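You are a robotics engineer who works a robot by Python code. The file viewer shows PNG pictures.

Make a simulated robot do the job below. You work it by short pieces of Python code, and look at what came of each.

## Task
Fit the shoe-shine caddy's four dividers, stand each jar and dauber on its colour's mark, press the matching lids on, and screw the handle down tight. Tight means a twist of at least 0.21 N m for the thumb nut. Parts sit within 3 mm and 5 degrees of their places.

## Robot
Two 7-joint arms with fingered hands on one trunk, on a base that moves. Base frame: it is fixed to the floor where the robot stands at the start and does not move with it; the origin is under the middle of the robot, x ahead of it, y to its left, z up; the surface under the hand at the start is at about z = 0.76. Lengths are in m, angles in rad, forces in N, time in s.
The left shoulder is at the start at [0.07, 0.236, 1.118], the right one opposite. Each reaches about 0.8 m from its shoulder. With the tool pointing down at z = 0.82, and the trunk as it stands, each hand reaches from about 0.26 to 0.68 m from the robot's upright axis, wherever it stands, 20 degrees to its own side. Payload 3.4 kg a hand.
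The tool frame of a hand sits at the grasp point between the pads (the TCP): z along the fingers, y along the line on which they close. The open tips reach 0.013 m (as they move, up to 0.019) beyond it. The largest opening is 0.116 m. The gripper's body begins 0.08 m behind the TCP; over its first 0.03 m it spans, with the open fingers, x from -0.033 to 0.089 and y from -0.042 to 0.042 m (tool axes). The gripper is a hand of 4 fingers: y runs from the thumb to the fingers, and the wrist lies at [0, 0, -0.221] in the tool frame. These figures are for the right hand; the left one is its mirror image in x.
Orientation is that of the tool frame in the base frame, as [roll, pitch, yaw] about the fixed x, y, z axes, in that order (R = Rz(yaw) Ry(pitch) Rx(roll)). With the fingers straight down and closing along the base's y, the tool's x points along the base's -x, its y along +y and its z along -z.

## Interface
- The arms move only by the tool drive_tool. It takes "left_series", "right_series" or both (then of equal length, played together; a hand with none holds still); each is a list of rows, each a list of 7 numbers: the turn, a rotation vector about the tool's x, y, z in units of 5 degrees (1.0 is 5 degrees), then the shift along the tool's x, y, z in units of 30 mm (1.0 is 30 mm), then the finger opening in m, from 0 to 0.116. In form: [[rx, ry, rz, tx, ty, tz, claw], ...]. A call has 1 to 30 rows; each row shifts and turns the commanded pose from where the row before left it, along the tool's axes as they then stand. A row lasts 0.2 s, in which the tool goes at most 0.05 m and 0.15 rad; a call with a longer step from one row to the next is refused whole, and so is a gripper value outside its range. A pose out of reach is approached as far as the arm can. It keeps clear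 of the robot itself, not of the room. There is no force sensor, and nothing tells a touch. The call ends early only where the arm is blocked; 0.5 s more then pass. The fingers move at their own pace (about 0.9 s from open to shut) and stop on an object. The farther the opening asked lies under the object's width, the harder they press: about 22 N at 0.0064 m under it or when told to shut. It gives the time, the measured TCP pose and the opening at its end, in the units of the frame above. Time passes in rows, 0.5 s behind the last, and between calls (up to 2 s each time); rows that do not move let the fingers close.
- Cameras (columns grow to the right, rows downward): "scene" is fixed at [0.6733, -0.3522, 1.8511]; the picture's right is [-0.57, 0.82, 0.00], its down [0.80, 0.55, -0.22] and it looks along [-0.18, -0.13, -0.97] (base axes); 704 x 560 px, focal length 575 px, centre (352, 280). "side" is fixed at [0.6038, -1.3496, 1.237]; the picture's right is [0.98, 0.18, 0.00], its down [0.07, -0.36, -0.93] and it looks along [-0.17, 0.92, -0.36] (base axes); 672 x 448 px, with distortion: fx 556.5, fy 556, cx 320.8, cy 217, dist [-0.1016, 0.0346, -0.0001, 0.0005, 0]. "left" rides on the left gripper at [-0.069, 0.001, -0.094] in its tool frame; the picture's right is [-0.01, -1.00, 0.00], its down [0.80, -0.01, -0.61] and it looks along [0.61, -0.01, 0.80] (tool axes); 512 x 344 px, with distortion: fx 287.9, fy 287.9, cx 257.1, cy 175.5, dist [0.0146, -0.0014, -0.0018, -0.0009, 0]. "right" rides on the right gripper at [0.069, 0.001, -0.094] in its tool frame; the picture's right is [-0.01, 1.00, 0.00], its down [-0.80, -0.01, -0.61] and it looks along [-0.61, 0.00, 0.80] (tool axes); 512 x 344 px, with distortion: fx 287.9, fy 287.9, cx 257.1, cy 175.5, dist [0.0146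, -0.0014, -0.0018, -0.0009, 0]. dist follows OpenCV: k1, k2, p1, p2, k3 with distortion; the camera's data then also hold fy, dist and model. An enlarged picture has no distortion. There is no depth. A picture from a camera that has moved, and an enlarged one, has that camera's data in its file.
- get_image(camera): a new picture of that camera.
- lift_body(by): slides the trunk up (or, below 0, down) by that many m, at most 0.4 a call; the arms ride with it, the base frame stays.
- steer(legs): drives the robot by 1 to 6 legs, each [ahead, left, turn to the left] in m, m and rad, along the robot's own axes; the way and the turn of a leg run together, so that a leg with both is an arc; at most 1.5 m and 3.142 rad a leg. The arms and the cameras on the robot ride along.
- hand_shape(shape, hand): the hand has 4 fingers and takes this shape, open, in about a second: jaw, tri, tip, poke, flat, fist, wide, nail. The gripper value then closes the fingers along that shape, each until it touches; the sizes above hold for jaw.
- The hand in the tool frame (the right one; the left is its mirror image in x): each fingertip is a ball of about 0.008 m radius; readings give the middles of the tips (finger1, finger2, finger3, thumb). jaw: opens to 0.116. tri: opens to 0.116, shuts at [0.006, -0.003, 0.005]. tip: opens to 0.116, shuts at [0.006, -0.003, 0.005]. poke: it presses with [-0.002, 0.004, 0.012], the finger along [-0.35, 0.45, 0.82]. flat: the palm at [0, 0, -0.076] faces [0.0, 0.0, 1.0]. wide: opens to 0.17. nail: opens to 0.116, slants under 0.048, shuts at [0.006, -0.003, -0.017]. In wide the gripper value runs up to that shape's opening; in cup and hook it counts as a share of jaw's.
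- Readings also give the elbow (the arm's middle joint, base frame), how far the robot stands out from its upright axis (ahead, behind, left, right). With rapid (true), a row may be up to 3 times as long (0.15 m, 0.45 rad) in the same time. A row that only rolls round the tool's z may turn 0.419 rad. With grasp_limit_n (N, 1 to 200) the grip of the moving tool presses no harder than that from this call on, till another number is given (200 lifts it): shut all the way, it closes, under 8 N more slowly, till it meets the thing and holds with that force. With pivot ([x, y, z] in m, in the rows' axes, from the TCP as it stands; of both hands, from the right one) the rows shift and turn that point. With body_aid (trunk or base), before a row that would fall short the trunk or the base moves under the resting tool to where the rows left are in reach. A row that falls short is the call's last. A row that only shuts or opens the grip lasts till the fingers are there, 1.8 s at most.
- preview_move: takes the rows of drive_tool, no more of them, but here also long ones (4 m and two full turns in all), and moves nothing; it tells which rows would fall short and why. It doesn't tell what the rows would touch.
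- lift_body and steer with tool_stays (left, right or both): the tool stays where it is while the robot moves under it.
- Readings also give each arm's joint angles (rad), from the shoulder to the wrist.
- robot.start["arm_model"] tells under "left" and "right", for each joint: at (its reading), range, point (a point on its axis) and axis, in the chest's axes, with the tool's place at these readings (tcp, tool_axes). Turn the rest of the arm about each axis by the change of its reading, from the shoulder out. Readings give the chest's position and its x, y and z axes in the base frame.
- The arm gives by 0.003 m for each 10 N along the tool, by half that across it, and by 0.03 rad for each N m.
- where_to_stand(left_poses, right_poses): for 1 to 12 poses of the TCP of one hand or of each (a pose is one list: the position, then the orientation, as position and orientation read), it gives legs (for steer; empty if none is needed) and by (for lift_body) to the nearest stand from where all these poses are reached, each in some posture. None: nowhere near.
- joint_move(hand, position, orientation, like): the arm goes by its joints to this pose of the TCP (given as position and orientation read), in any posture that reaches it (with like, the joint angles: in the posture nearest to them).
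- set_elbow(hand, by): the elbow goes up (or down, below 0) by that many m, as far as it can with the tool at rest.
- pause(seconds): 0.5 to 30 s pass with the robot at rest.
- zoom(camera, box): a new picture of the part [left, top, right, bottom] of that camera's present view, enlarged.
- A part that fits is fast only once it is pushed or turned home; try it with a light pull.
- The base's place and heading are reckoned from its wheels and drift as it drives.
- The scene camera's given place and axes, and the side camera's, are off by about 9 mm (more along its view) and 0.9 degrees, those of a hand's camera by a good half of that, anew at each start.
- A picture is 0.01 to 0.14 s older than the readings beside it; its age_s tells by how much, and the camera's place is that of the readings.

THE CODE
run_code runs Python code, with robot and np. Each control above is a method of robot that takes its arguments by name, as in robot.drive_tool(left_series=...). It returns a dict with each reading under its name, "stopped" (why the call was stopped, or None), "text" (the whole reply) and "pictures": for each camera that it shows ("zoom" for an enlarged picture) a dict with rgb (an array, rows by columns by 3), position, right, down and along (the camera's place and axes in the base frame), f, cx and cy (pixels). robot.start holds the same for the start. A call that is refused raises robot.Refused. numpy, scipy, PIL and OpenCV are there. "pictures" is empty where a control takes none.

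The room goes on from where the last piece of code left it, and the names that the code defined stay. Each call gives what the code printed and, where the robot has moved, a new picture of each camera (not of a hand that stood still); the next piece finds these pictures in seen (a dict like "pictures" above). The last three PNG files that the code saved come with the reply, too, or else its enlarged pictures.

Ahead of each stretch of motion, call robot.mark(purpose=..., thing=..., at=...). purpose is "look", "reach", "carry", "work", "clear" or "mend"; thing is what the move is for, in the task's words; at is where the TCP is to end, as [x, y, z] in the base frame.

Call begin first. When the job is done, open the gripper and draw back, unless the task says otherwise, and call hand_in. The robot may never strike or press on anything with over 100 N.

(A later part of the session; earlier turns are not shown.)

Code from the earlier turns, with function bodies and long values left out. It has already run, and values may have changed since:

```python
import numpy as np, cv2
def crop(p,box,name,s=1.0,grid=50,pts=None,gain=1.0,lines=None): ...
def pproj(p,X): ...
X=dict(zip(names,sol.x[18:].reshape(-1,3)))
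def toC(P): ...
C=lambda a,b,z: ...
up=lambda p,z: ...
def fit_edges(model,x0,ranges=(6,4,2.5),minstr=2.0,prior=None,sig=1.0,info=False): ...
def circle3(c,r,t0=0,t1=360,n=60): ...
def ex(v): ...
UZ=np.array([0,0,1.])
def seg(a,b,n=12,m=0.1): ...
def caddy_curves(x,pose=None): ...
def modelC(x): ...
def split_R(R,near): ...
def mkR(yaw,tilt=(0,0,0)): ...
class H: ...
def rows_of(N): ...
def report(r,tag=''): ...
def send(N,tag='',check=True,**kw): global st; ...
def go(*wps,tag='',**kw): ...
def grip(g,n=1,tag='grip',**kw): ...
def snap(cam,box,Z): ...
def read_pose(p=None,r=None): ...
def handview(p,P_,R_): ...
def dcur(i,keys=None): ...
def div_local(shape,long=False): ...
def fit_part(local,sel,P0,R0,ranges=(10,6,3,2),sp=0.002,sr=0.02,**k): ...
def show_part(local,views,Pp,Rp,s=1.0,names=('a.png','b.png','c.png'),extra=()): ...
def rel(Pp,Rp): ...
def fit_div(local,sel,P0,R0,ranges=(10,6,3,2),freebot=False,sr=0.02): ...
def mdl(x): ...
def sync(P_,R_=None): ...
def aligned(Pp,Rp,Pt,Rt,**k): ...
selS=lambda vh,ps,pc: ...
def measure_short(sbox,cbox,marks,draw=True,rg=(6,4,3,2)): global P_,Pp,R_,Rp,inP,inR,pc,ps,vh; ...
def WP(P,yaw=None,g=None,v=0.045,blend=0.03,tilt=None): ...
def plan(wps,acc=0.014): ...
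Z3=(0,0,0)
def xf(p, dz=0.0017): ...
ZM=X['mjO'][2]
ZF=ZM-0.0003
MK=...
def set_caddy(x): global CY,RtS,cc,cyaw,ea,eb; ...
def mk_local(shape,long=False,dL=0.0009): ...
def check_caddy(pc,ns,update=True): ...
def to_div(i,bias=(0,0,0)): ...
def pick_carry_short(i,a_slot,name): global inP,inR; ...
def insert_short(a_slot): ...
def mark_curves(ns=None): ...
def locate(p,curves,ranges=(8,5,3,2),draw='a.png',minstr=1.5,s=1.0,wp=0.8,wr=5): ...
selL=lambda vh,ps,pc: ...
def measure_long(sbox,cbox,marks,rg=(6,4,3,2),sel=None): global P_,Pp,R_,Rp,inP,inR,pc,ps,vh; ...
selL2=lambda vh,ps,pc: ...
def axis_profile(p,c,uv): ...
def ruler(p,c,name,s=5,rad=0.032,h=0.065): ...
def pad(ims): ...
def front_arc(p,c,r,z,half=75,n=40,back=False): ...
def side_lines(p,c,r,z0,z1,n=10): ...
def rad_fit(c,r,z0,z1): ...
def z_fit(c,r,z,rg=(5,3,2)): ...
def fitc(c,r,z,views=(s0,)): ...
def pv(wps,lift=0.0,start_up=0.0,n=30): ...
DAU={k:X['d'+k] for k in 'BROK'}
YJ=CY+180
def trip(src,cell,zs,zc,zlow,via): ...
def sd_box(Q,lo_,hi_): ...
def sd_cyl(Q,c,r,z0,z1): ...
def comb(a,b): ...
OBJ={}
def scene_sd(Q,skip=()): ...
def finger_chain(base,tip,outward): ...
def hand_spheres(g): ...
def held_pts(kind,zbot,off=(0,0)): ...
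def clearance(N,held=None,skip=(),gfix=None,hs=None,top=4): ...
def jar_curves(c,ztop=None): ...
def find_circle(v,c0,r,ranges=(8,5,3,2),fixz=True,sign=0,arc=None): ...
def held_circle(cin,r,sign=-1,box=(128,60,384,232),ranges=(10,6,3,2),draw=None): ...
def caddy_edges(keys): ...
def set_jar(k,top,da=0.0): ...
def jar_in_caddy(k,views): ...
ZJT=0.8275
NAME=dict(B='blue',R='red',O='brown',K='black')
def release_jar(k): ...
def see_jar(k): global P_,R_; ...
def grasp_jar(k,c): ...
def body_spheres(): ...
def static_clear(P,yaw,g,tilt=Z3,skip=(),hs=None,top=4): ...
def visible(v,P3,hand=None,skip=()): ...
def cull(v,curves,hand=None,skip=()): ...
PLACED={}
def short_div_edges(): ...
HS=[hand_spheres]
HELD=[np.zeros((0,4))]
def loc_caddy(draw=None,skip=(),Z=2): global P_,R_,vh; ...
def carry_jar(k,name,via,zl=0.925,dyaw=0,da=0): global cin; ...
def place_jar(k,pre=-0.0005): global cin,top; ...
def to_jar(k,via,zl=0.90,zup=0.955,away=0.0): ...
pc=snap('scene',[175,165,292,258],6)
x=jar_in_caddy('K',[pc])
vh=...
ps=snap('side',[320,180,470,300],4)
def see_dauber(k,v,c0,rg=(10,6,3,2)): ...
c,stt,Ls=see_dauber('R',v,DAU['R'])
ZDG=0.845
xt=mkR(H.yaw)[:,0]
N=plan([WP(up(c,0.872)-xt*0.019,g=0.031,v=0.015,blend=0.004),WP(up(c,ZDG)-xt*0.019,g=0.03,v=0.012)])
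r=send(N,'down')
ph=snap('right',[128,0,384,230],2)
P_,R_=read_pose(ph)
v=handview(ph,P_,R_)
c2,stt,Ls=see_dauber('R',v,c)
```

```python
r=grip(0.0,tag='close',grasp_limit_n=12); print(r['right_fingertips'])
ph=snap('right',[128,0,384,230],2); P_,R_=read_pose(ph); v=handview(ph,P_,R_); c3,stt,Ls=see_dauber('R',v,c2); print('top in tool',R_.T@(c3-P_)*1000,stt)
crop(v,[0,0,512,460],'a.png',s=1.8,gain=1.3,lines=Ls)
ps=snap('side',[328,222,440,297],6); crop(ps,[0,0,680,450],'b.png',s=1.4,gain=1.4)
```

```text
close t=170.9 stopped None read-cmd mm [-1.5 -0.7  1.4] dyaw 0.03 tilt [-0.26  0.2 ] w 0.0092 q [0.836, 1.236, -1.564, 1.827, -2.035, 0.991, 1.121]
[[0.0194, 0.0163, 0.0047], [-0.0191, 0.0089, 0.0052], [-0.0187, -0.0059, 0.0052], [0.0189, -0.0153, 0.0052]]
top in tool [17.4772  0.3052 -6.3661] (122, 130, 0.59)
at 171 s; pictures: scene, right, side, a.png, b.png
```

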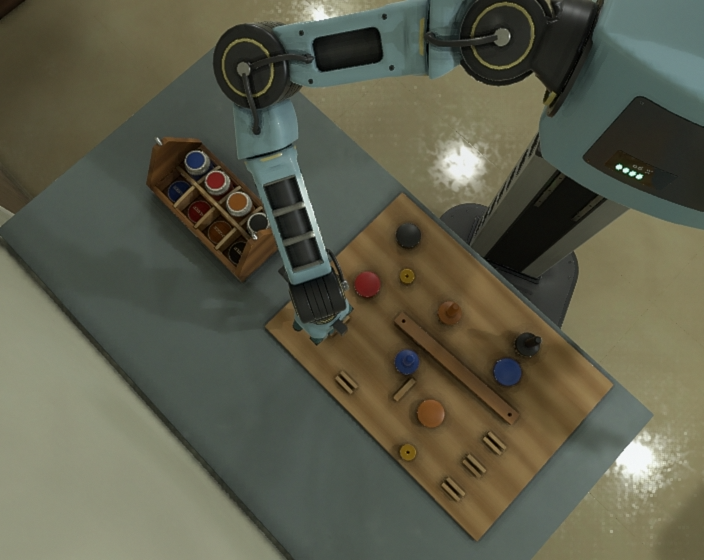

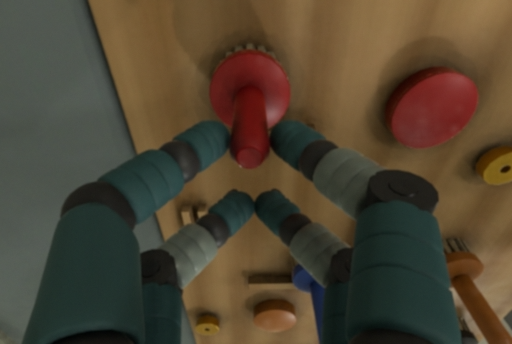

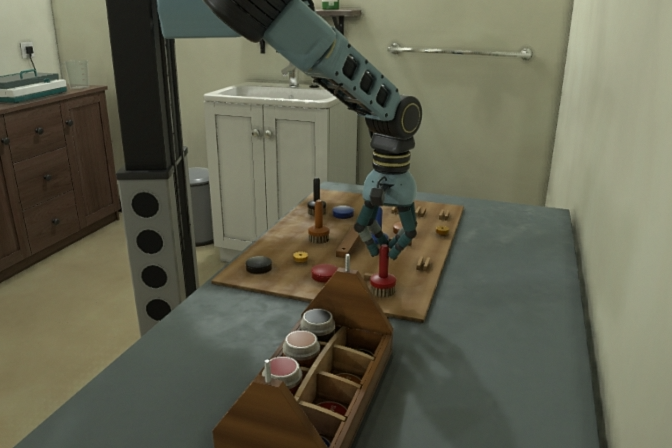

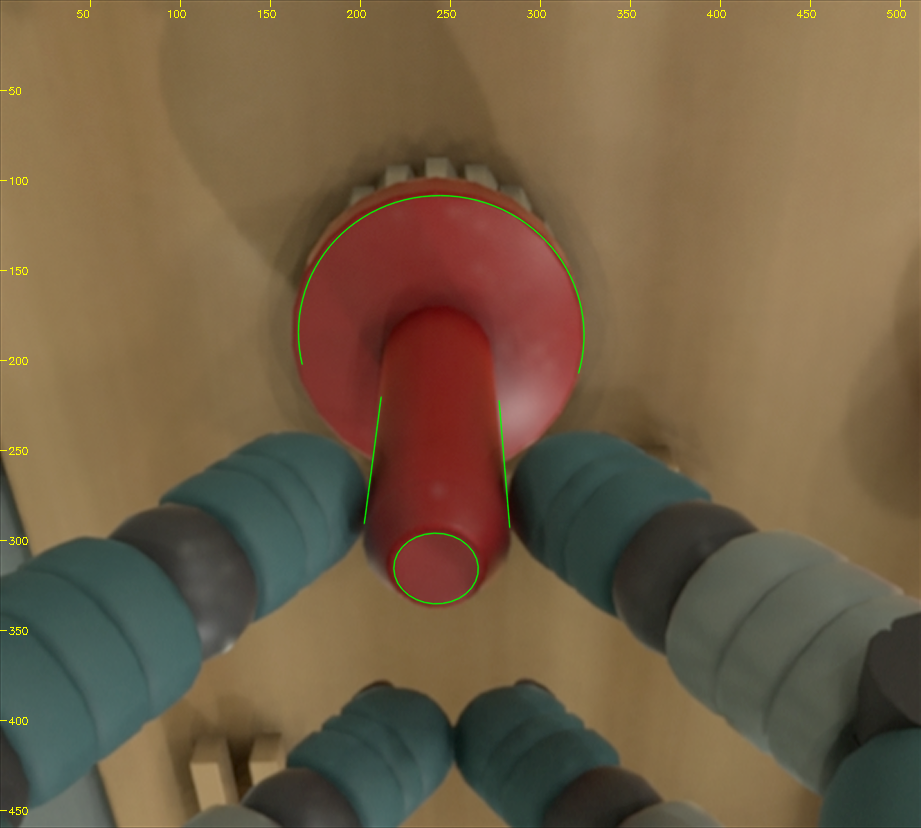

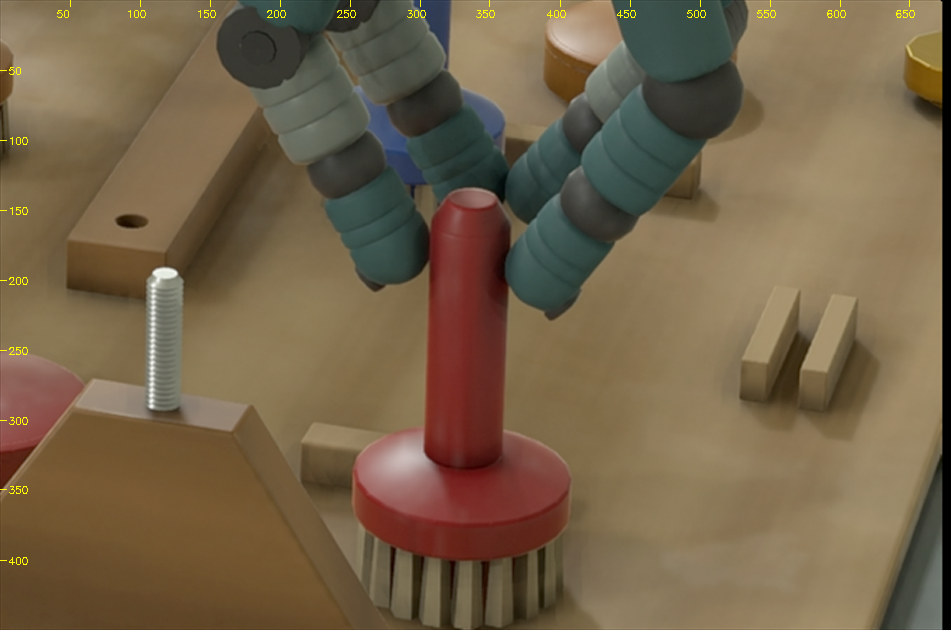

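```python
def basis(n,ref):
    e1=ref-n*(ref@n); e1/=np.linalg.norm(e1); return e1,np.cross(n,e1)
def ring(v,c,n,r,half=180,npts=60,back=False):
    e1,e2=basis(n,(np.array(v['position'])-c)*(-1 if back else 1)); t=np.radians(np.linspace(-half,half,npts)); return c+r*(np.outer(np.cos(t),e1)+np.outer(np.sin(t),e2))
def silh(v,c,n,r,s0_,s1_,npts=16):
    w=np.array(v['position'])-c; e1,e2=basis(n,w); a=np.arccos(min(0.99,r/(w@e1)))
    return [seg(c+n*s0_+r*(np.cos(a)*e1+sg*np.sin(a)*e2),c+n*s1_+r*(np.cos(a)*e1+sg*np.sin(a)*e2),npts,0) for sg in(-1,1)]
def dauber_curves(v,T,n):
    out=[ring(v,T,n,0.0044,180,30)]+silh(v,T,n,0.008,-0.05,-0.022,20)+[ring(v,T-n*0.0617,n,0.0216,90,50)]
    if v['cam']=='side': out+=[ring(v,T-n*0.0705,n,0.0216,70,30)]+silh(v,T,n,0.0216,-0.069,-0.063,6)
    return out
def axis_n(x): n=np.array([x[0],x[1],1.]); return n/np.linalg.norm(n)
def fit_dauber(views,T0,rg=(8,5,3,2),n0=(0,0),draw=True,sz=0.002):
    mdl=lambda x:[(v,c) for v in views for c in dauber_curves(v,x[:3],axis_n(x[3:]))]
    x,stt=fit_edges(mdl,np.r_[T0,n0],rg,prior=lambda x:np.r_[(x[2]-T0[2])/sz,x[3:]/0.05]); n=axis_n(x[3:])
    print('dauber top',toC(x[:3]),'foot',toC(x[:3]-n*0.0853),stt)
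    if draw:
        for v,nm in zip(views,('a.png','b.png','c.png')): crop(v,[0,0,v['rgb'].shape[1],v['rgb'].shape[0]],nm,s=1.0 if v['cam']=='right' else 1.3,gain=1.4,grid=100,lines=[pproj(v,c) for c in dauber_curves(v,x[:3],n)])
    return x[:3],n,stt
def dauber_in_hand(Tin,rg=(8,5,3,2)):
    p=snap('right',[128,0,384,230],2); P0,R0=read_pose(p); v=handview(p,P0,R0); T0=P0+R0@Tin
    mdl=lambda x:[(v,c) for c in dauber_curves(v,x[:3],axis_n(x[3:]))]
    x,stt=fit_edges(mdl,np.r_[T0,0,0],rg,prior=lambda x:np.r_[(x[2]-T0[2])/0.0005,x[3:]/0.05]); Tin=R0.T@(x[:3]-P0); print('top in tool mm',np.round(Tin*1000,1),'lean deg',np.round(np.degrees(x[3:]),1),stt); return Tin,stt
def carry_dauber(k,Tin,pre,da=0.0,zl=0.995,zh=0.905):
    global Td,nd,Tin_
    robot.mark(purpose='carry',thing=NAME[k]+' dauber',at=[float(v) for v in C(*MK['d'+k],0.848)-mkR(YJ)[:,0]*Tin[0]])
    go(WP(H.P+[0,0,0.015],v=0.012),tag='lift'); T2,stt=dauber_in_hand(Tin); assert stt[2]<1 and np.abs(T2-Tin).max()<0.003,'dauber not held'
    Tin_=T2; del OBJ['d'+k]; tgt=C(MK['d'+k][0]+da,MK['d'+k][1],zh)-mkR(YJ)[:,0]*T2[0]
    N=plan(pre+[WP(up(tgt,zl),YJ,blend=0.03),WP(tgt,v=0.03)])
    m=clearance(N,held_pts('d',0.0853+T2[2],T2[:2]),gfix=0.016); assert m>0.002
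    HELD[0]=np.array([[T2[0],0,z,0.008] for z in np.arange(-0.005,0.06,0.01)]+[[T2[0],0,0.066,0.022]]); send(N,'carry')
Tin=R_.T@(c3-P_)
carry_dauber('R',Tin,[WP(up(H.P,0.995),blend=0.06)])
loc_caddy(); ps=snap('side',[270,290,420,410],4); pc=snap('scene',[140,150,257,243],6)
Td,nd,_=fit_dauber([vh,ps,pc],P_+R_@Tin_)
```

```text
lift t=171.9 stopped None read-cmd mm [-0.7 -0.5  1.5] dyaw 0.03 tilt [-0.28  0.08] w 0.0075 q [0.853, 1.267, -1.548, 1.874, -2.023, 1.025, 1.122]
top in tool mm [ 18.9   0.6 -10.1] lean deg [-0.9  0. ] (112, 120, 0.31)
Traceback (most recent call last):
  File "code77", line 34, in <module>
    carry_dauber('R',Tin,[WP(up(H.P,0.995),blend=0.06)])
    ~~~~~~~~~~~~^^^^^^^^^^^^^^^^^^^^^^^^^^^^^^^^^^^^^^^^
  File "code77", line 28, in carry_dauber
    go(WP(H.P+[0,0,0.015],v=0.012),tag='lift'); T2,stt=dauber_in_hand(Tin); assert stt[2]<1 and np.abs(T2-Tin).max()<0.003,'dauber not held'
                                                                                   ^^^^^^^^^^^^^^^^^^^^^^^^^^^^^^^^^^^^^^^
AssertionError: dauber not held
at 172 s; pictures: scene, right, side, 758_zoom.png, 759_zoom.png
```

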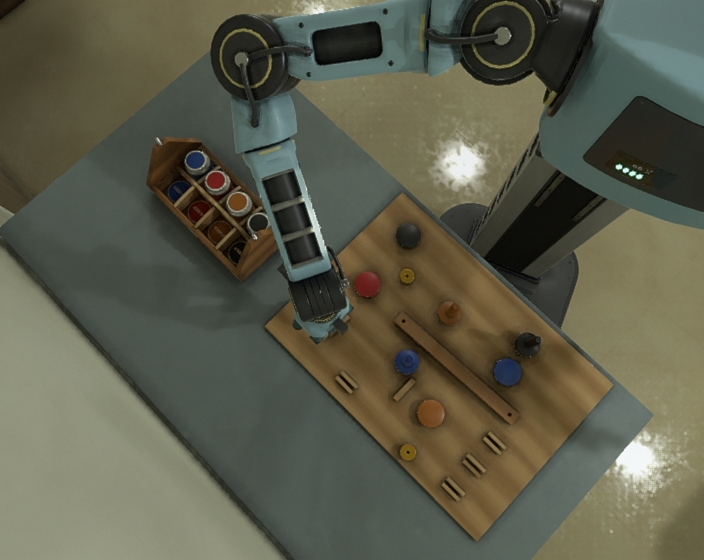

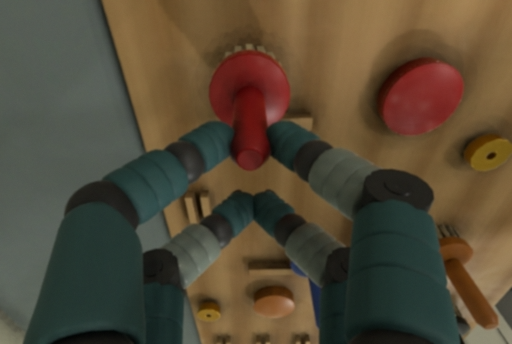

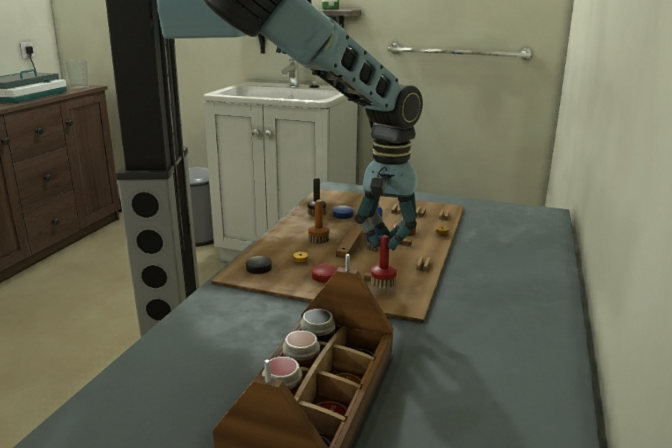

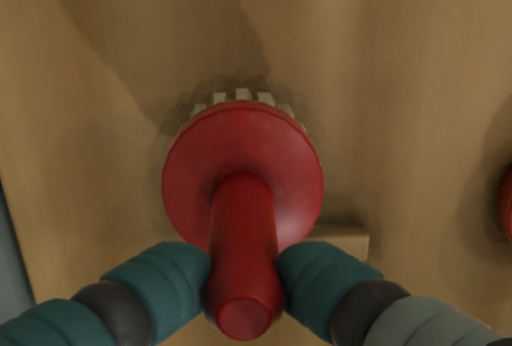

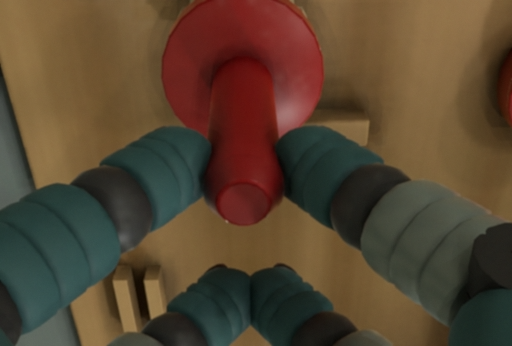

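```python
def dauber_in_hand(Tin,rg=(8,5,3,2)):
    p=snap('right',[128,0,384,230],2); P0,R0=read_pose(p); v=handview(p,P0,R0); T0=P0+R0@Tin
    mdl=lambda x:[(v,c) for c in dauber_curves(v,np.r_[x[:2],T0[2]],axis_n(x[2:]))]
    x,stt=fit_edges(mdl,np.r_[T0[:2],0,0],rg,prior=lambda x:x[2:]/0.05); Tin=R0.T@(np.r_[x[:2],T0[2]]-P0); print('top in tool mm',np.round(Tin*1000,1),'lean deg',np.round(np.degrees(x[2:]),1),stt); return Tin,stt
def carry_dauber(k,Tin,pre,da=0.0,zl=0.995,zh=0.905,lift=True):
    global Td,nd,Tin_
    robot.mark(purpose='carry',thing=NAME[k]+' dauber',at=[float(v) for v in C(*MK['d'+k],0.848)-mkR(YJ)[:,0]*Tin[0]])
    if lift: go(WP(H.P+[0,0,0.015],v=0.012),tag='lift')
    T2,stt=dauber_in_hand(Tin); assert stt[2]<1 and np.abs(T2-Tin).max()<0.003,'dauber not held'
    Tin_=T2; OBJ.pop('d'+k,None); tgt=C(MK['d'+k][0]+da,MK['d'+k][1],zh)-mkR(YJ)[:,0]*T2[0]
    N=plan(pre()+[WP(up(tgt,zl),YJ,blend=0.03),WP(tgt,v=0.03)])
    m=clearance(N,held_pts('d',0.0853+T2[2],T2[:2]),gfix=0.016); assert m>0.002
    HELD[0]=np.array([[T2[0],0,z,0.008] for z in np.arange(-0.005,0.06,0.01)]+[[T2[0],0,0.066,0.022]]); send(N,'carry')
carry_dauber('R',Tin+[0,0,-0.001],lambda:[WP(up(H.P,0.995),blend=0.06)],lift=False)
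loc_caddy(); ps=snap('side',[270,290,420,410],4); pc=snap('scene',[140,150,257,243],6)
Td,nd,_=fit_dauber([vh,ps,pc],P_+R_@Tin_)
```

```text
top in tool mm [16.8  0.8 -7.4] lean deg [-1.3  1.2] (108, 120, 0.4)
clearance mm: held-stud 8.4 (z 0.995), held-longdiv 13.7 (z 0.905), held-jR 17.2 (z 0.905), held-shortdiv 22.1 (z 0.905)
carry t=176.6 stopped None read-cmd mm [-0.9  0.5  2.4] dyaw 0.03 tilt [-0.26  0.2 ] w 0.0083 q [0.986, 1.71, -1.766, 1.346, -1.264, 0.845, -0.101]
locate (383, 403, 0.39) vs read mm [-0.  -0.1 -0.4] | true-cmd mm [-1.  -0.   2.1] dyaw 0.07 tilt [-0.23  0.09]
dauber top [-0.031   0.0282  0.9161] foot [-0.0304  0.0307  0.8308] (316, 402, 0.68)
at 177 s; pictures: scene, right, side, a.png, b.png, c.png
```

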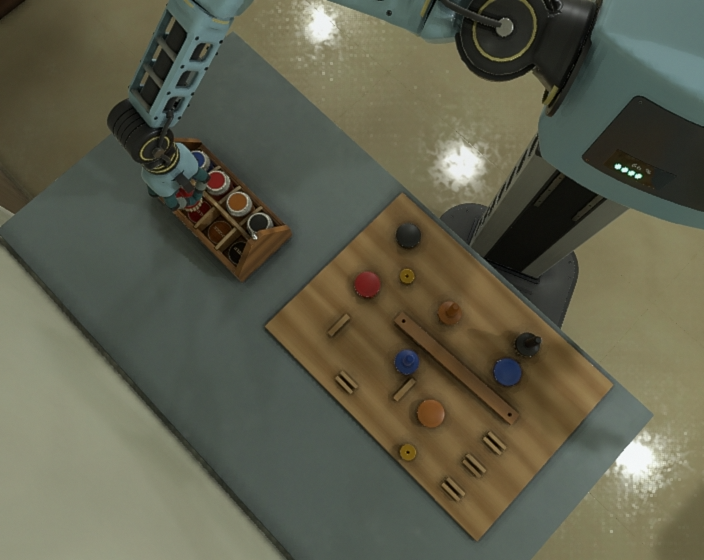

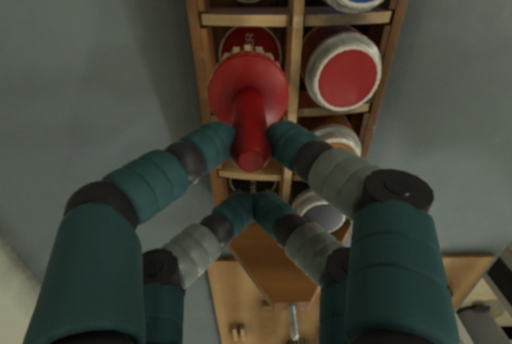

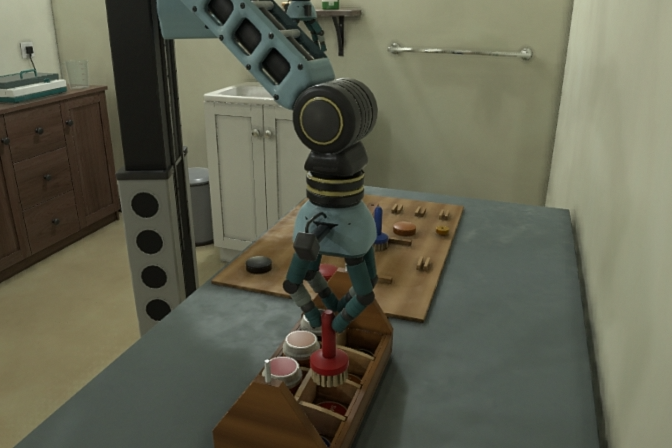

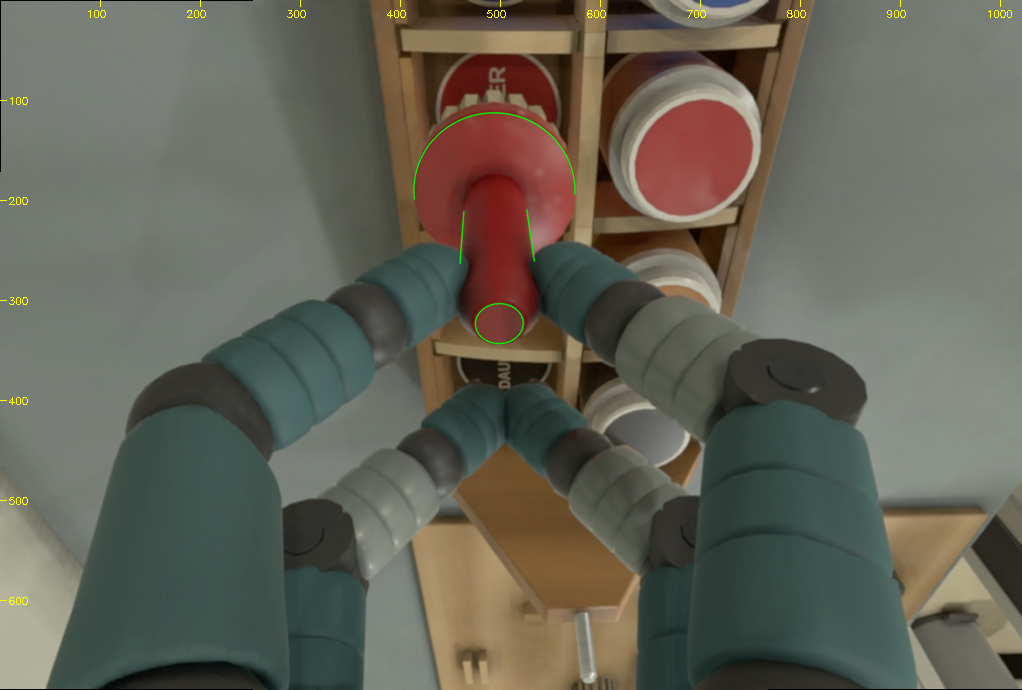

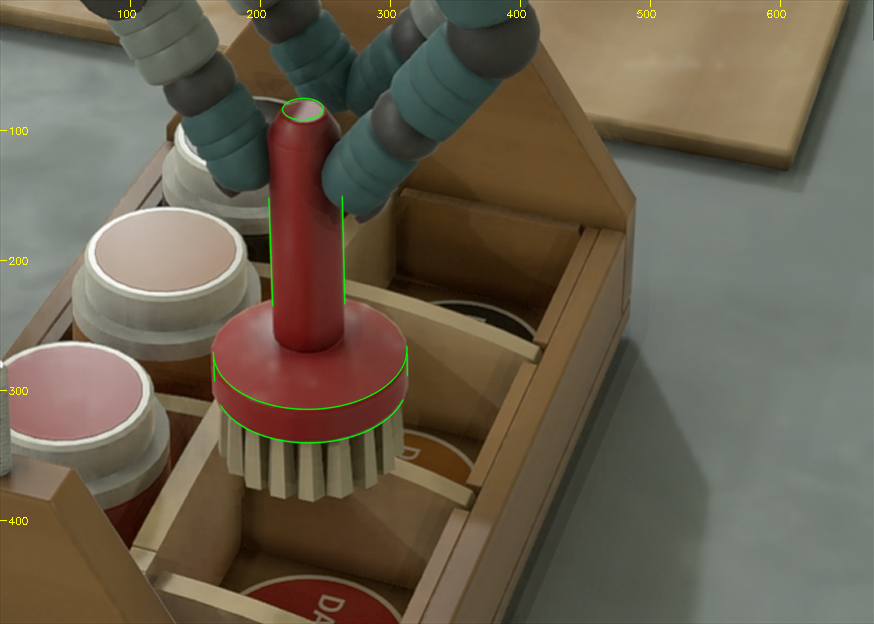

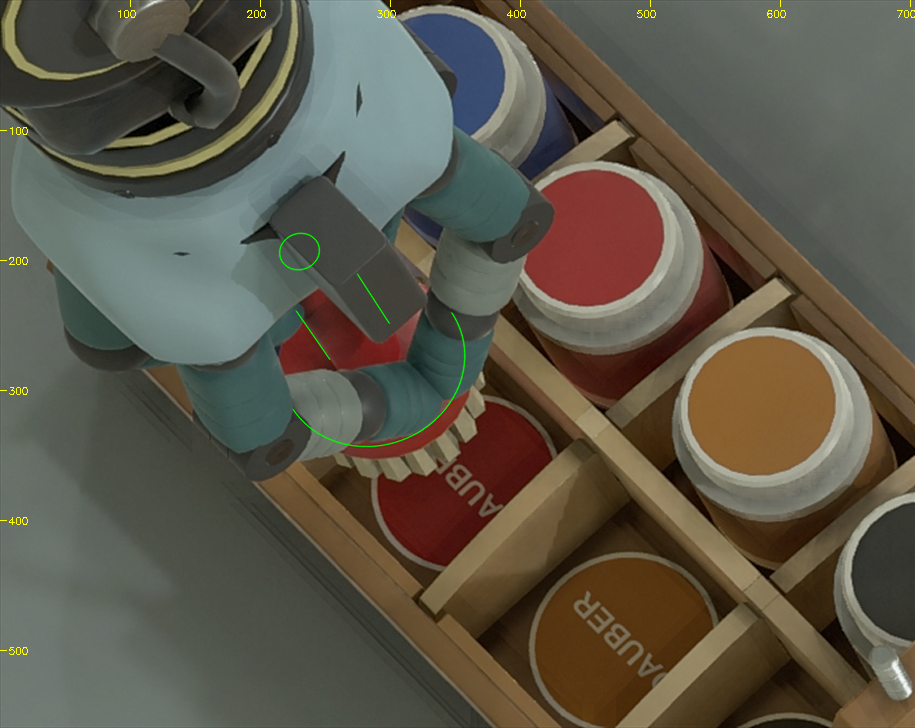

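```python
def rot_to_z(n): ax=np.cross(n,UZ); s=np.linalg.norm(ax); return ex(ax/s*np.arcsin(s)) if s>1e-9 else np.eye(3)
def place_dauber(k,sbox,pre=-0.0008,use_side=True):
    global Td,nd,Tin_,nin
    Tin_=R_.T@(Td-P_); nin=R_.T@nd; sync(P_); foot=Td-nd*0.0853; a_,b_=MK['d'+k]; Rr=rot_to_z(nd)
    N=plan([aligned(foot,np.eye(3),C(a_+pre,b_,foot[2]-0.010),Rr,v=0.012,blend=0.003),aligned(foot,np.eye(3),C(a_+pre,b_,ZM+0.004),Rr,v=0.016)])
    m=clearance(N,held_pts('d',0.0853+Tin_[2],Tin_[:2]),gfix=0.016); assert m>0.0005; send(N,'lower')
    for step in range(2):
        loc_caddy(); vs=[vh]+([snap('side',sbox,4)] if use_side else []); n0=R_@nin
        Td,nd,stt=fit_dauber(vs,P_+R_@Tin_,rg=(5,3,2),n0=n0[:2]/n0[2],sz=0.0001,draw=step==1)
        if step==1: break
        dP=C(a_,b_,ZM-0.0005)-(Td-nd*0.0853); assert np.linalg.norm(dP[:2])<0.004 and abs(dP[2]+0.0045)<0.003
        go(WP(H.P+[dP[0],dP[1],-0.001],v=0.003,blend=0),WP(H.P+dP,v=0.003),tag='set')
place_dauber('R',[270,320,420,440])
```

```text
clearance mm: held-longdiv 2.5 (z 0.885), held-shortdiv 3.5 (z 0.880), held-wall 7.0 (z 0.851), held-jR 12.1 (z 0.890)
lower t=178.0 stopped None read-cmd mm [-0.5  0.7 -0. ] dyaw 0.08 tilt [-0.38  1.79] w 0.0082 q [0.897, 1.525, -1.84, 1.154, -1.124, 0.747, -0.178]
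locate (380, 397, 0.37) vs read mm [-0.2  0.1 -0. ] | true-cmd mm [-0.7  0.4 -0. ] dyaw 0.06 tilt [-0.42  1.71]
dauber top [-0.0298  0.0293  0.8594] foot [-0.0305  0.0288  0.7741] (233, 282, 0.68)
set t=178.8 stopped None read-cmd mm [-0.3 -0.  -0.8] dyaw 0.08 tilt [-0.46  1.69] w 0.0082 q [0.892, 1.513, -1.841, 1.138, -1.112, 0.744, -0.185]
locate (379, 400, 0.4) vs read mm [-0.9 -0.4  0.6] | true-cmd mm [-1.  -0.4  0.5] dyaw 0.00 tilt [-0.45  1.66]
dauber top [-0.0304  0.0302  0.857 ] foot [-0.0319  0.0301  0.7717] (226, 282, 0.48)
at 179 s; pictures: scene, right, side, a.png, b.png
```

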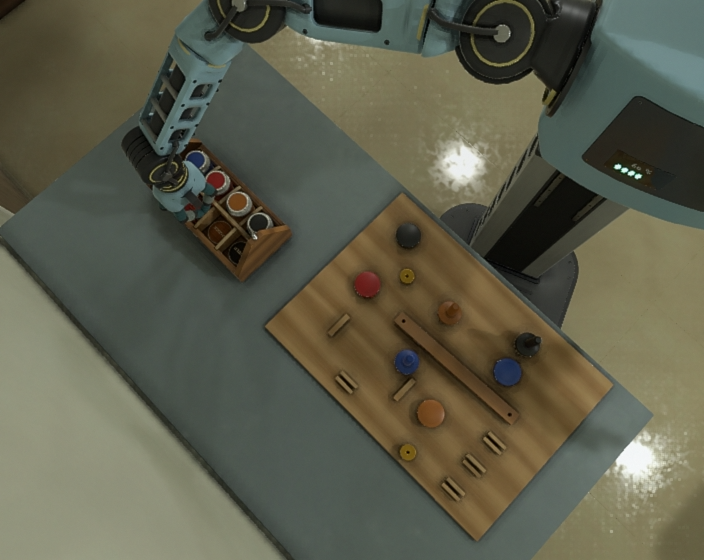

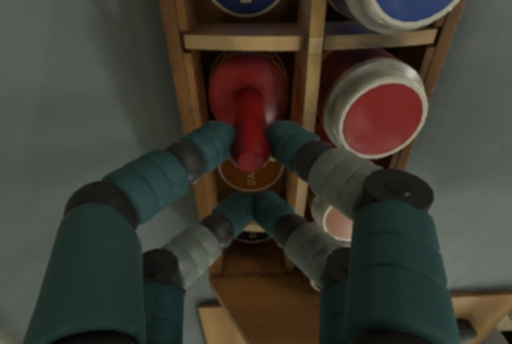

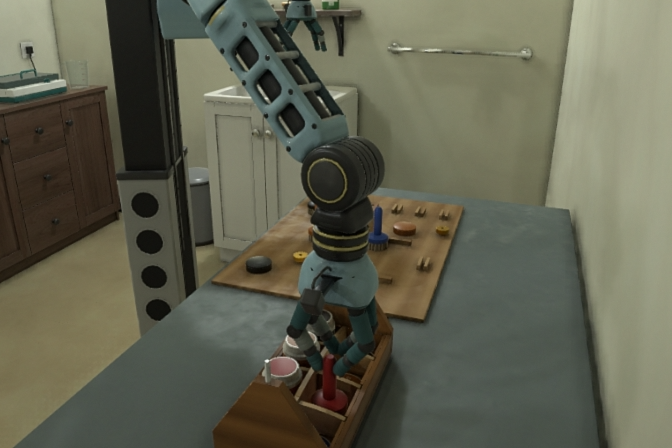

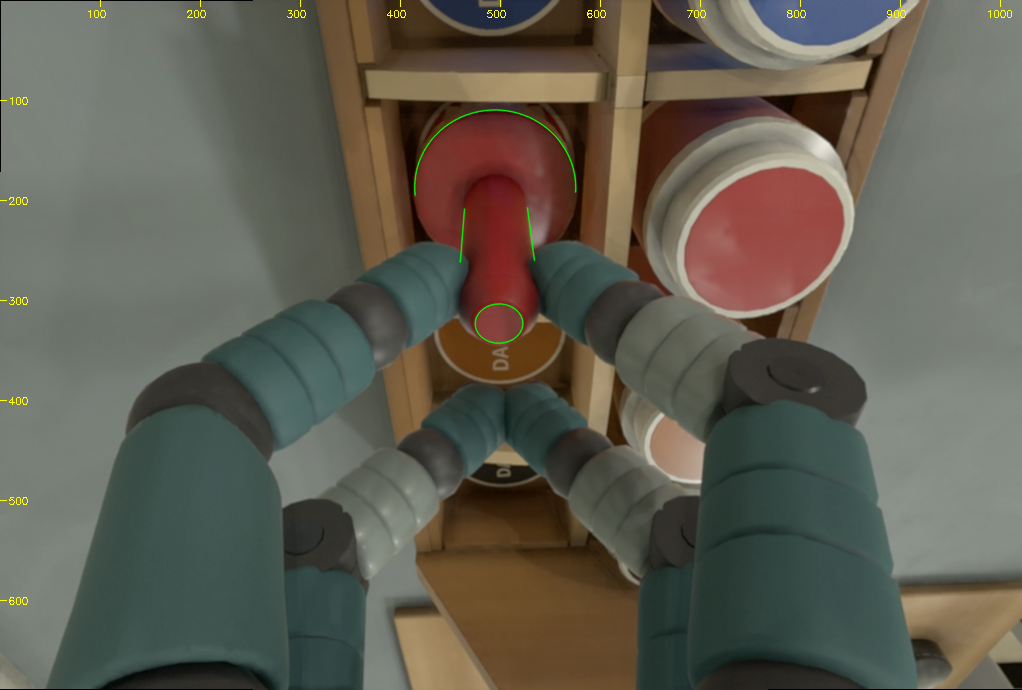

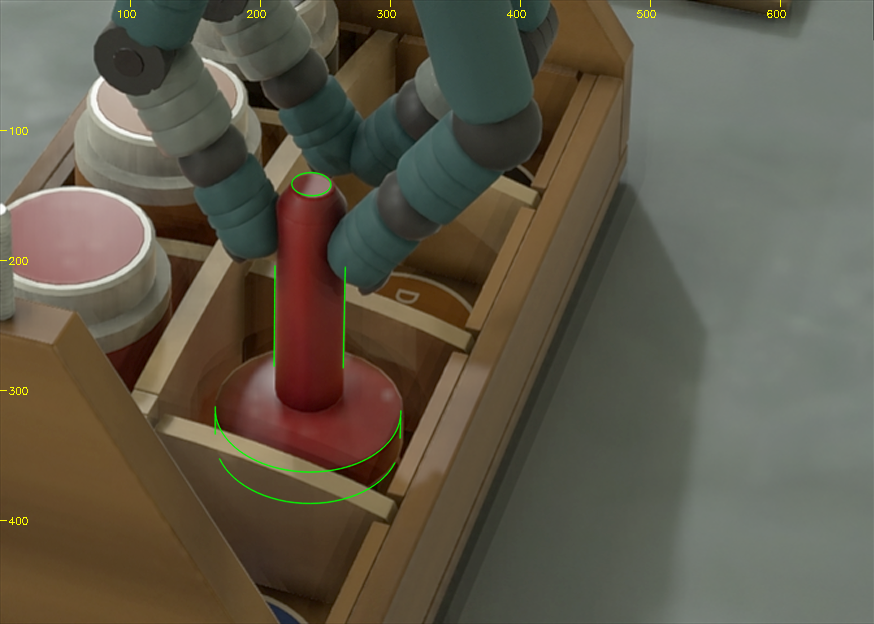

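```python
OBJ['dR']=C(*MK['dR'],ZM)
for k,sx in(('B',1),('K',-1),('O',1),('O',-1)):
    for dy in(-30,-15,0,15,30):
        if k=='O': OBJ['dx']=C(*MK['dK'],ZM)
        print(k,sx,dy,static_clear(C(*MK['d'+k],0.848)-mkR(YJ+dy)[:,0]*0.019*sx,YJ+dy,0.024,top=3)); OBJ.pop('dx',None)
def release_dauber(k):
    OBJ['d'+k]=C(*MK['d'+k],ZM); HELD[0]=np.zeros((0,4))
    robot.mark(purpose='clear',thing=NAME[k]+' dauber',at=[float(H.P[0]),float(H.P[1]),0.95])
    grip(0.027,tag='open'); H.P=H.P+up(P_-H.P,0)
def to_dauber(k,via,yaw,sx=1,zl=0.93,zup=0.95):
    Pg=DAU[k]-mkR(yaw)[:,0]*0.019*sx
    robot.mark(purpose='reach',thing=NAME[k]+' dauber',at=[float(Pg[0]),float(Pg[1]),ZDG])
    N=plan([WP(up(H.P,0.875),v=0.02,blend=0.005),WP(up(H.P,zup),blend=0.03,tilt=Z3)]+[WP(p,blend=0.08) for p in via]+[WP(up(Pg,zl),yaw,g=0.032,blend=0.03),WP(up(Pg,0.878),v=0.025)])
    m=clearance(N); assert m>0.001; send(N,'pre d'+k)
def see_d(k):
    global P_,R_
    p=snap('right',[128,0,384,230],2); P_,R_=read_pose(p); v=handview(p,P_,R_)
    c,stt,Ls=see_dauber(k,v,DAU[k]); print('dauber seen vs known mm',np.round((c-DAU[k])*1000,1),stt)
    crop(v,[0,0,512,460],'a.png',s=1.4,gain=1.3,lines=Ls); return c
def check_dauber(k,pc):
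    c0=C(*MK['d'+k],ZM+0.0853)
    def mdl(x):
        c=np.r_[x,c0[2]]; cs=[circle3(c,0.0044,n=30)]+side_lines(pc,c,0.008,c0[2]-0.05,c0[2]-0.007,16)+[circle3(c-UZ*0.0617,0.0218,n=70)]; return [(pc,q) for q in cs]
    x,stt=fit_edges(mdl,c0[:2],(7,5,3,2)); print('dauber',k,'off mark mm',np.round((toC(np.r_[x,0])-toC(c0))[:2]*1000,1),stt); OBJ['d'+k]=np.r_[x,ZM]
    return [pproj(pc,q) for _,q in mdl(x)]
release_dauber('R'); to_dauber('B',[C(0.17,0.02,0.95)],YJ)
pc=snap('scene',[145,150,262,243],6); Ls=check_dauber('R',pc); crop(pc,[0,0,700,560],'b.png',s=1.4,gain=1.5,lines=Ls)
c=see_d('B')
```

```text
B 1 -30 dR -2.2, gable 13.9, stud 18.6
B 1 -15 dR 4.5, jB 18.3, gable 19.0
B 1 0 dR 13.7, jB 17.5, gable 21.0
B 1 15 dR 4.4, gable 9.3, stud 14.5
B 1 30 dR -2.2, gable -1.6, stud 3.6
K -1 -30 gable -1.6, stud 3.6, jK 12.3
K -1 -15 gable 9.3, stud 14.5, jK 18.0
K -1 0 jK 17.2, gable 21.0, jO 21.6
K -1 15 jK 18.0, gable 19.0, longdiv 27.2
K -1 30 gable 13.9, jK 20.3, longdiv 28.3
O 1 -30 dx -2.2, jO 20.3, longdiv 23.3
O 1 -15 dx 4.5, jO 18.1, longdiv 22.3
O 1 0 dx 13.7, jO 17.5, jK 21.8
O 1 15 dx 4.4, jO 18.4, jK 18.8
O 1 30 dx -2.2, jO 12.0, jK 20.5
O -1 -30 dR -2.2, jO 12.9, longdiv 20.3
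O -1 -15 dR 4.5, jO 18.1, jR 19.3
O -1 0 dR 13.7, jO 17.5, longdiv 20.9
O -1 15 dR 4.4, jO 18.4, longdiv 21.7
O -1 30 dR -2.2, jO 20.7, longdiv 22.0
open t=180.1 stopped None read-cmd mm [-0.3  0.3 -0.9] dyaw 0.08 tilt [-0.46  1.69] w 0.0266 q [0.892, 1.513, -1.841, 1.138, -1.114, 0.744, -0.185]
clearance mm: hand-dR 5.0 (z 0.852), hand-dB 17.4 (z 0.878), hand-jR 20.3 (z 0.852), hand-longdiv 25.1 (z 0.852)
pre dB t=185.2 stopped None read-cmd mm [ 1.6  1.6 -2.4] dyaw -0.02 tilt [-0.07  0.28] w 0.0301 q [0.986, 0.812, -1.627, 1.901, -2.124, 1.269, 1.578]
dauber R off mark mm [-1.8  0.2] (125, 132, 0.35)
dauber seen vs known mm [ 0.4 -0.1  0. ] (126, 130, 0.4)
at 185 s; pictures: scene, right, side, b.png, a.png
```

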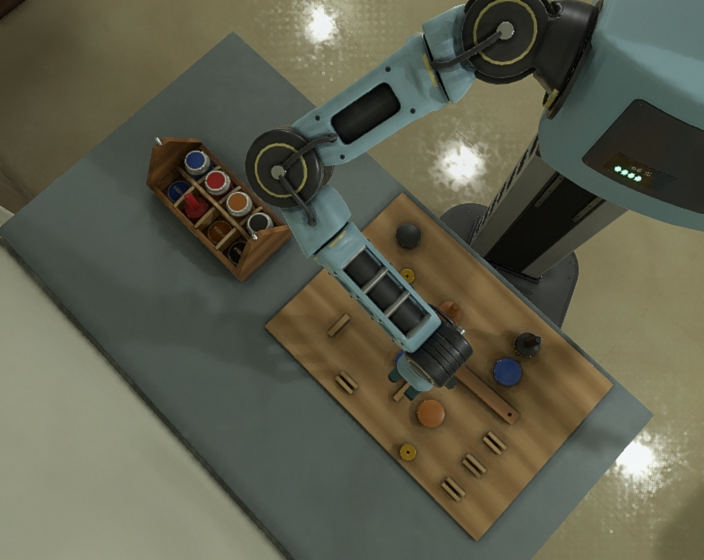

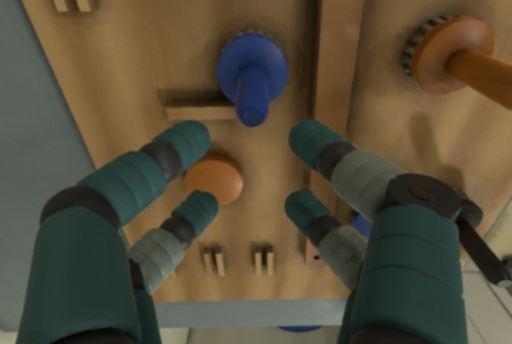

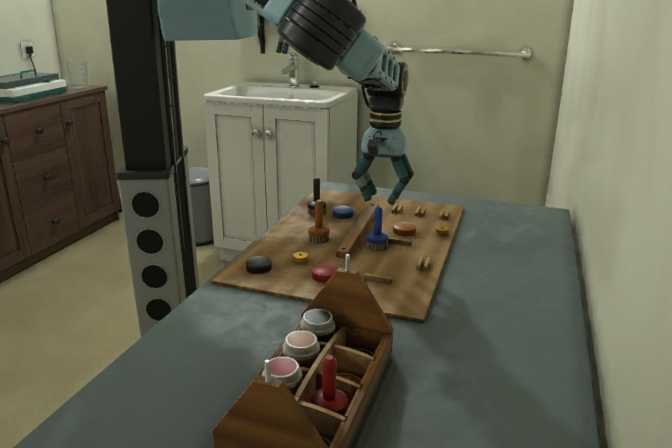

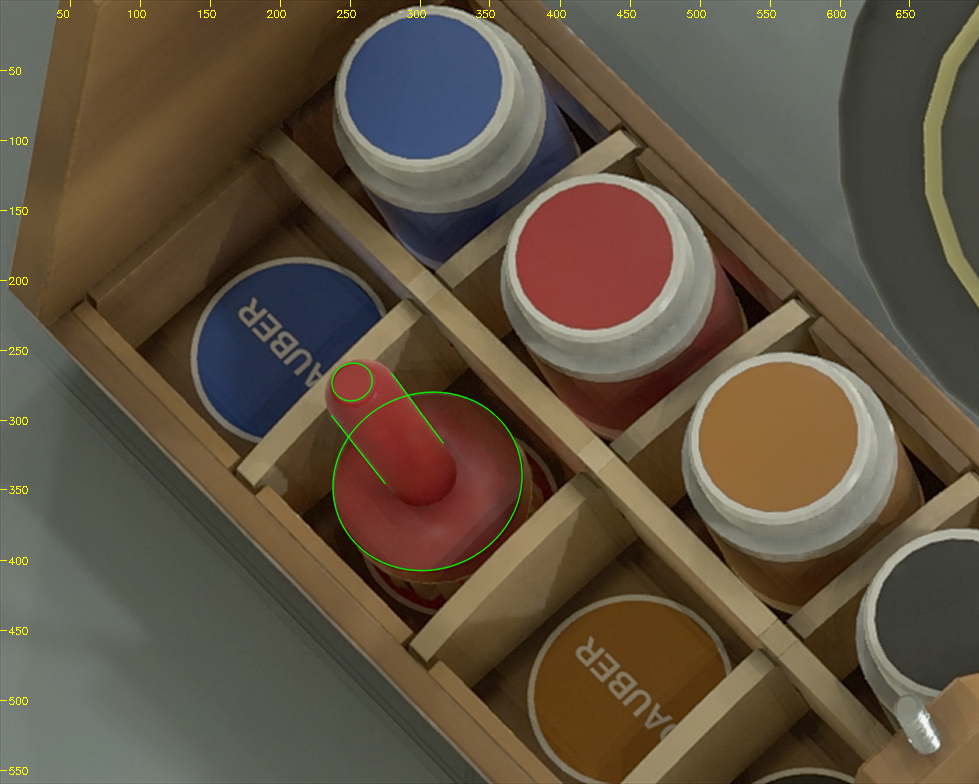

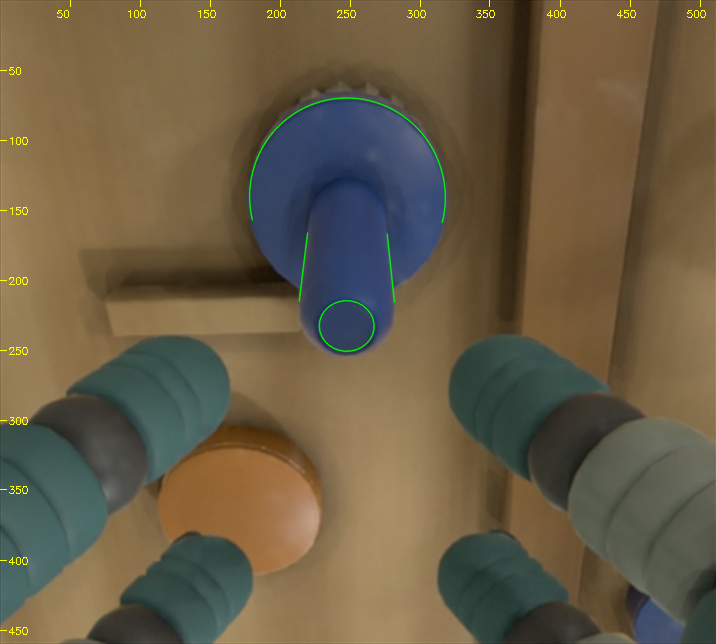

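```python
def hand_pinch(sx_):
    def f(g):
        S=body_spheres()
        for sx in(-1,1):
            for sy in(-1,1): S+=finger_chain(np.array([0.019*sx,0.028*sy,-0.075]),np.array([0.019*sx,(0.008+(0.016 if sx==sx_ else 0)/2)*sy,0.005]),np.array([0,sy,0.]))
        return np.array(S)
    return f
def dauber_curves(v,T,n):
    out=[ring(v,T,n,0.0044,180,30)]+silh(v,T,n,0.008,-0.05,-0.022,20)+[ring(v,T-n*0.0617,n,0.0218,80,50),ring(v,T-n*0.0705,n,0.0218,45,30)]
    if v['cam']=='side': out+=silh(v,T,n,0.0216,-0.069,-0.063,6)
    return out
_cl=clearance
def clearance(N,held=None,skip=(),gfix=None,hs=None,top=4): return _cl(N,held,skip,gfix,hs or (HS[0] if held is not None else None),top)
def grasp_dauber(k,c,sx=1):
    sync(P_); xt=mkR(H.yaw)[:,0]; off=xt*0.0195*sx
    N=plan([WP(up(c,0.868)-off,v=0.012,blend=0.003),WP(up(c,ZDG)-off,g=0.028,v=0.012)]); clearance(N); send(N,'down')
    Tin,stt=dauber_in_hand(np.array([0.019*sx,0,ZDG-DAU[k][2]]))
    assert stt[2]<1 and abs(Tin[0]-0.019*sx)<0.0025 and abs(Tin[1])<0.003,'stem not between the pair'
    r=grip(0.0,tag='close',grasp_limit_n=12); print(r['right_fingertips']); HS[0]=hand_pinch(sx); return Tin
Tin=grasp_dauber('B',c)
carry_dauber('B',Tin,lambda:[WP(up(H.P,0.93),blend=0.04),WP(C(0.2,0.035,0.995),blend=0.05)],da=0.0,zh=0.92)
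loc_caddy(); ps=snap('side',[240,310,390,430],4); pc=snap('scene',[120,125,237,218],6)
Td,nd,_=fit_dauber([vh,ps],P_+R_@Tin_)
```

```text
clearance mm: hand-dB 5.6 (z 0.845), hand-handle 54.3 (z 0.845), hand-lO 59.8 (z 0.845), hand-top 64.0 (z 0.845)
down t=186.3 stopped None read-cmd mm [-0.9  0.1 -0.4] dyaw -0.02 tilt [-0.05  0.39] w 0.0274 q [0.937, 0.775, -1.648, 1.819, -2.164, 1.21, 1.564]
top in tool mm [19.9  0.3 -8.2] lean deg [ 0.  -0.2] (148, 150, 0.32)
close t=187.7 stopped None read-cmd mm [-1.1  0.1 -0.1] dyaw -0.02 tilt [-0.07  0.28] w 0.0065 q [0.937, 0.775, -1.648, 1.82, -2.166, 1.21, 1.566]
[[0.0188, 0.0187, 0.0043], [-0.0194, 0.0078, 0.0057], [-0.0194, -0.006, 0.0057], [0.0191, -0.0119, 0.0033]]
lift t=188.6 stopped None read-cmd mm [ 1.4 -0.  -0.2] dyaw -0.02 tilt [-0.07  0.28] w 0.0086 q [0.956, 0.796, -1.632, 1.862, -2.149, 1.241, 1.571]
top in tool mm [19.1  3.4 -8.2] lean deg [-2.5  0.9] (139, 150, 0.47)
Traceback (most recent call last):
  File "code81", line 22, in <module>
    carry_dauber('B',Tin,lambda:[WP(up(H.P,0.93),blend=0.04),WP(C(0.2,0.035,0.995),blend=0.05)],da=0.0,zh=0.92)
    ~~~~~~~~~~~~^^^^^^^^^^^^^^^^^^^^^^^^^^^^^^^^^^^^^^^^^^^^^^^^^^^^^^^^^^^^^^^^^^^^^^^^^^^^^^^^^^^^^^^^^^^^^^^
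  File "code78", line 10, in carry_dauber
    T2,stt=dauber_in_hand(Tin); assert stt[2]<1 and np.abs(T2-Tin).max()<0.003,'dauber not held'
                                       ^^^^^^^^^^^^^^^^^^^^^^^^^^^^^^^^^^^^^^^
AssertionError: dauber not held
at 189 s; pictures: scene, right, side, 815_zoom.png, 819_zoom.png, 820_zoom.png
```

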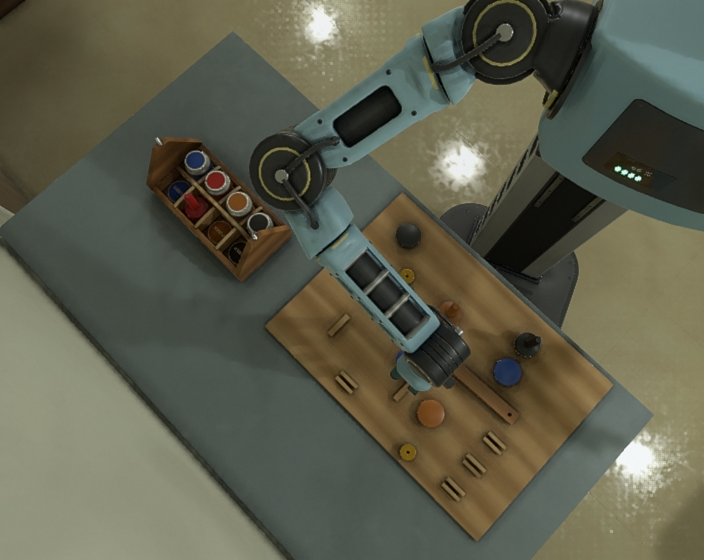

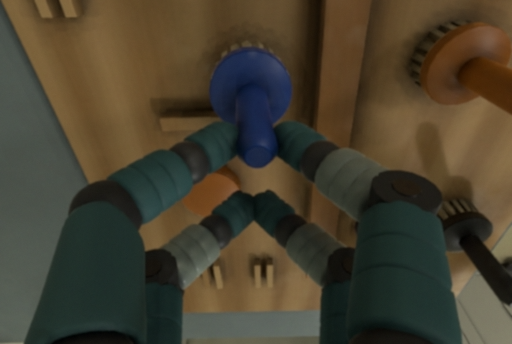

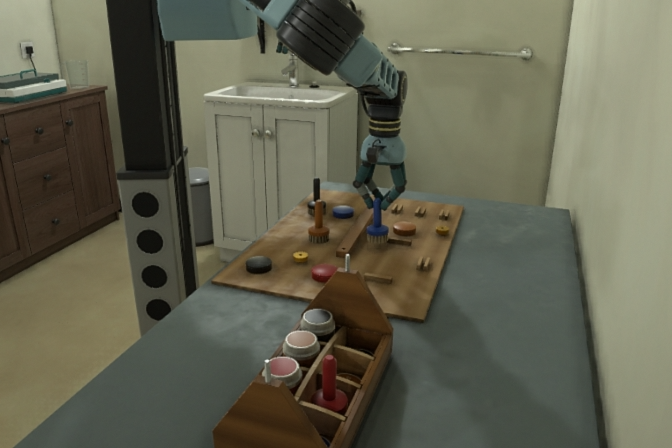

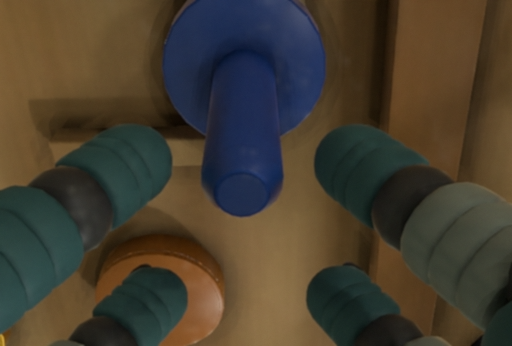

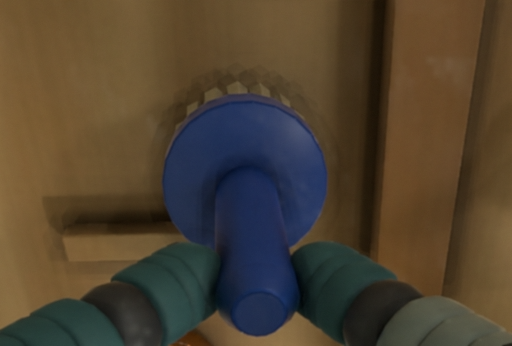

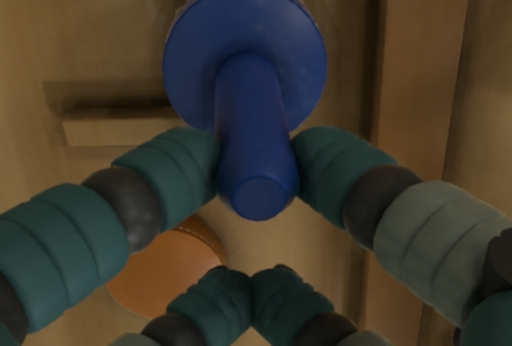

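```python
import inspect
carry_dauber('B',np.array([0.0191,0.0034,-0.0082]),lambda:[WP(up(H.P,0.93),blend=0.04),WP(C(0.2,0.035,0.995),blend=0.05)],da=0.0,zh=0.92,lift=False)
loc_caddy(); ps=snap('side',[240,310,390,430],4); Td,nd,_=fit_dauber([vh,ps],P_+R_@Tin_)
print(Tin_, toC(P_), nd)
```

```text
top in tool mm [19.1  3.4 -8.2] lean deg [-2.5  0.9] (139, 150, 0.46)
clearance mm: held-gable 9.5 (z 0.938), held-stud 11.1 (z 0.995), held-handle 18.3 (z 0.864), held-jB 21.5 (z 0.920)
carry t=193.9 stopped None read-cmd mm [-0.7  0.7  0.2] dyaw -0.14 tilt [-0.23  0.01] w 0.0085 q [1.087, 1.691, -1.864, 1.117, -1.112, 0.922, -0.347]
locate (384, 396, 0.31) vs read mm [-0.7 -0.3  1.5] | true-cmd mm [-1.7 -0.3  2.5] dyaw -0.12 tilt [-0.22  0.01]
dauber top [-0.0915  0.0256  0.9325] foot [-0.0913  0.0286  0.8472] (288, 312, 0.52)
[ 0.0191  0.0034 -0.0082] [-0.0715  0.0284  0.9225] [-0.0346  0.005   0.9994]
at 194 s; pictures: scene, right, side, a.png, b.png
```

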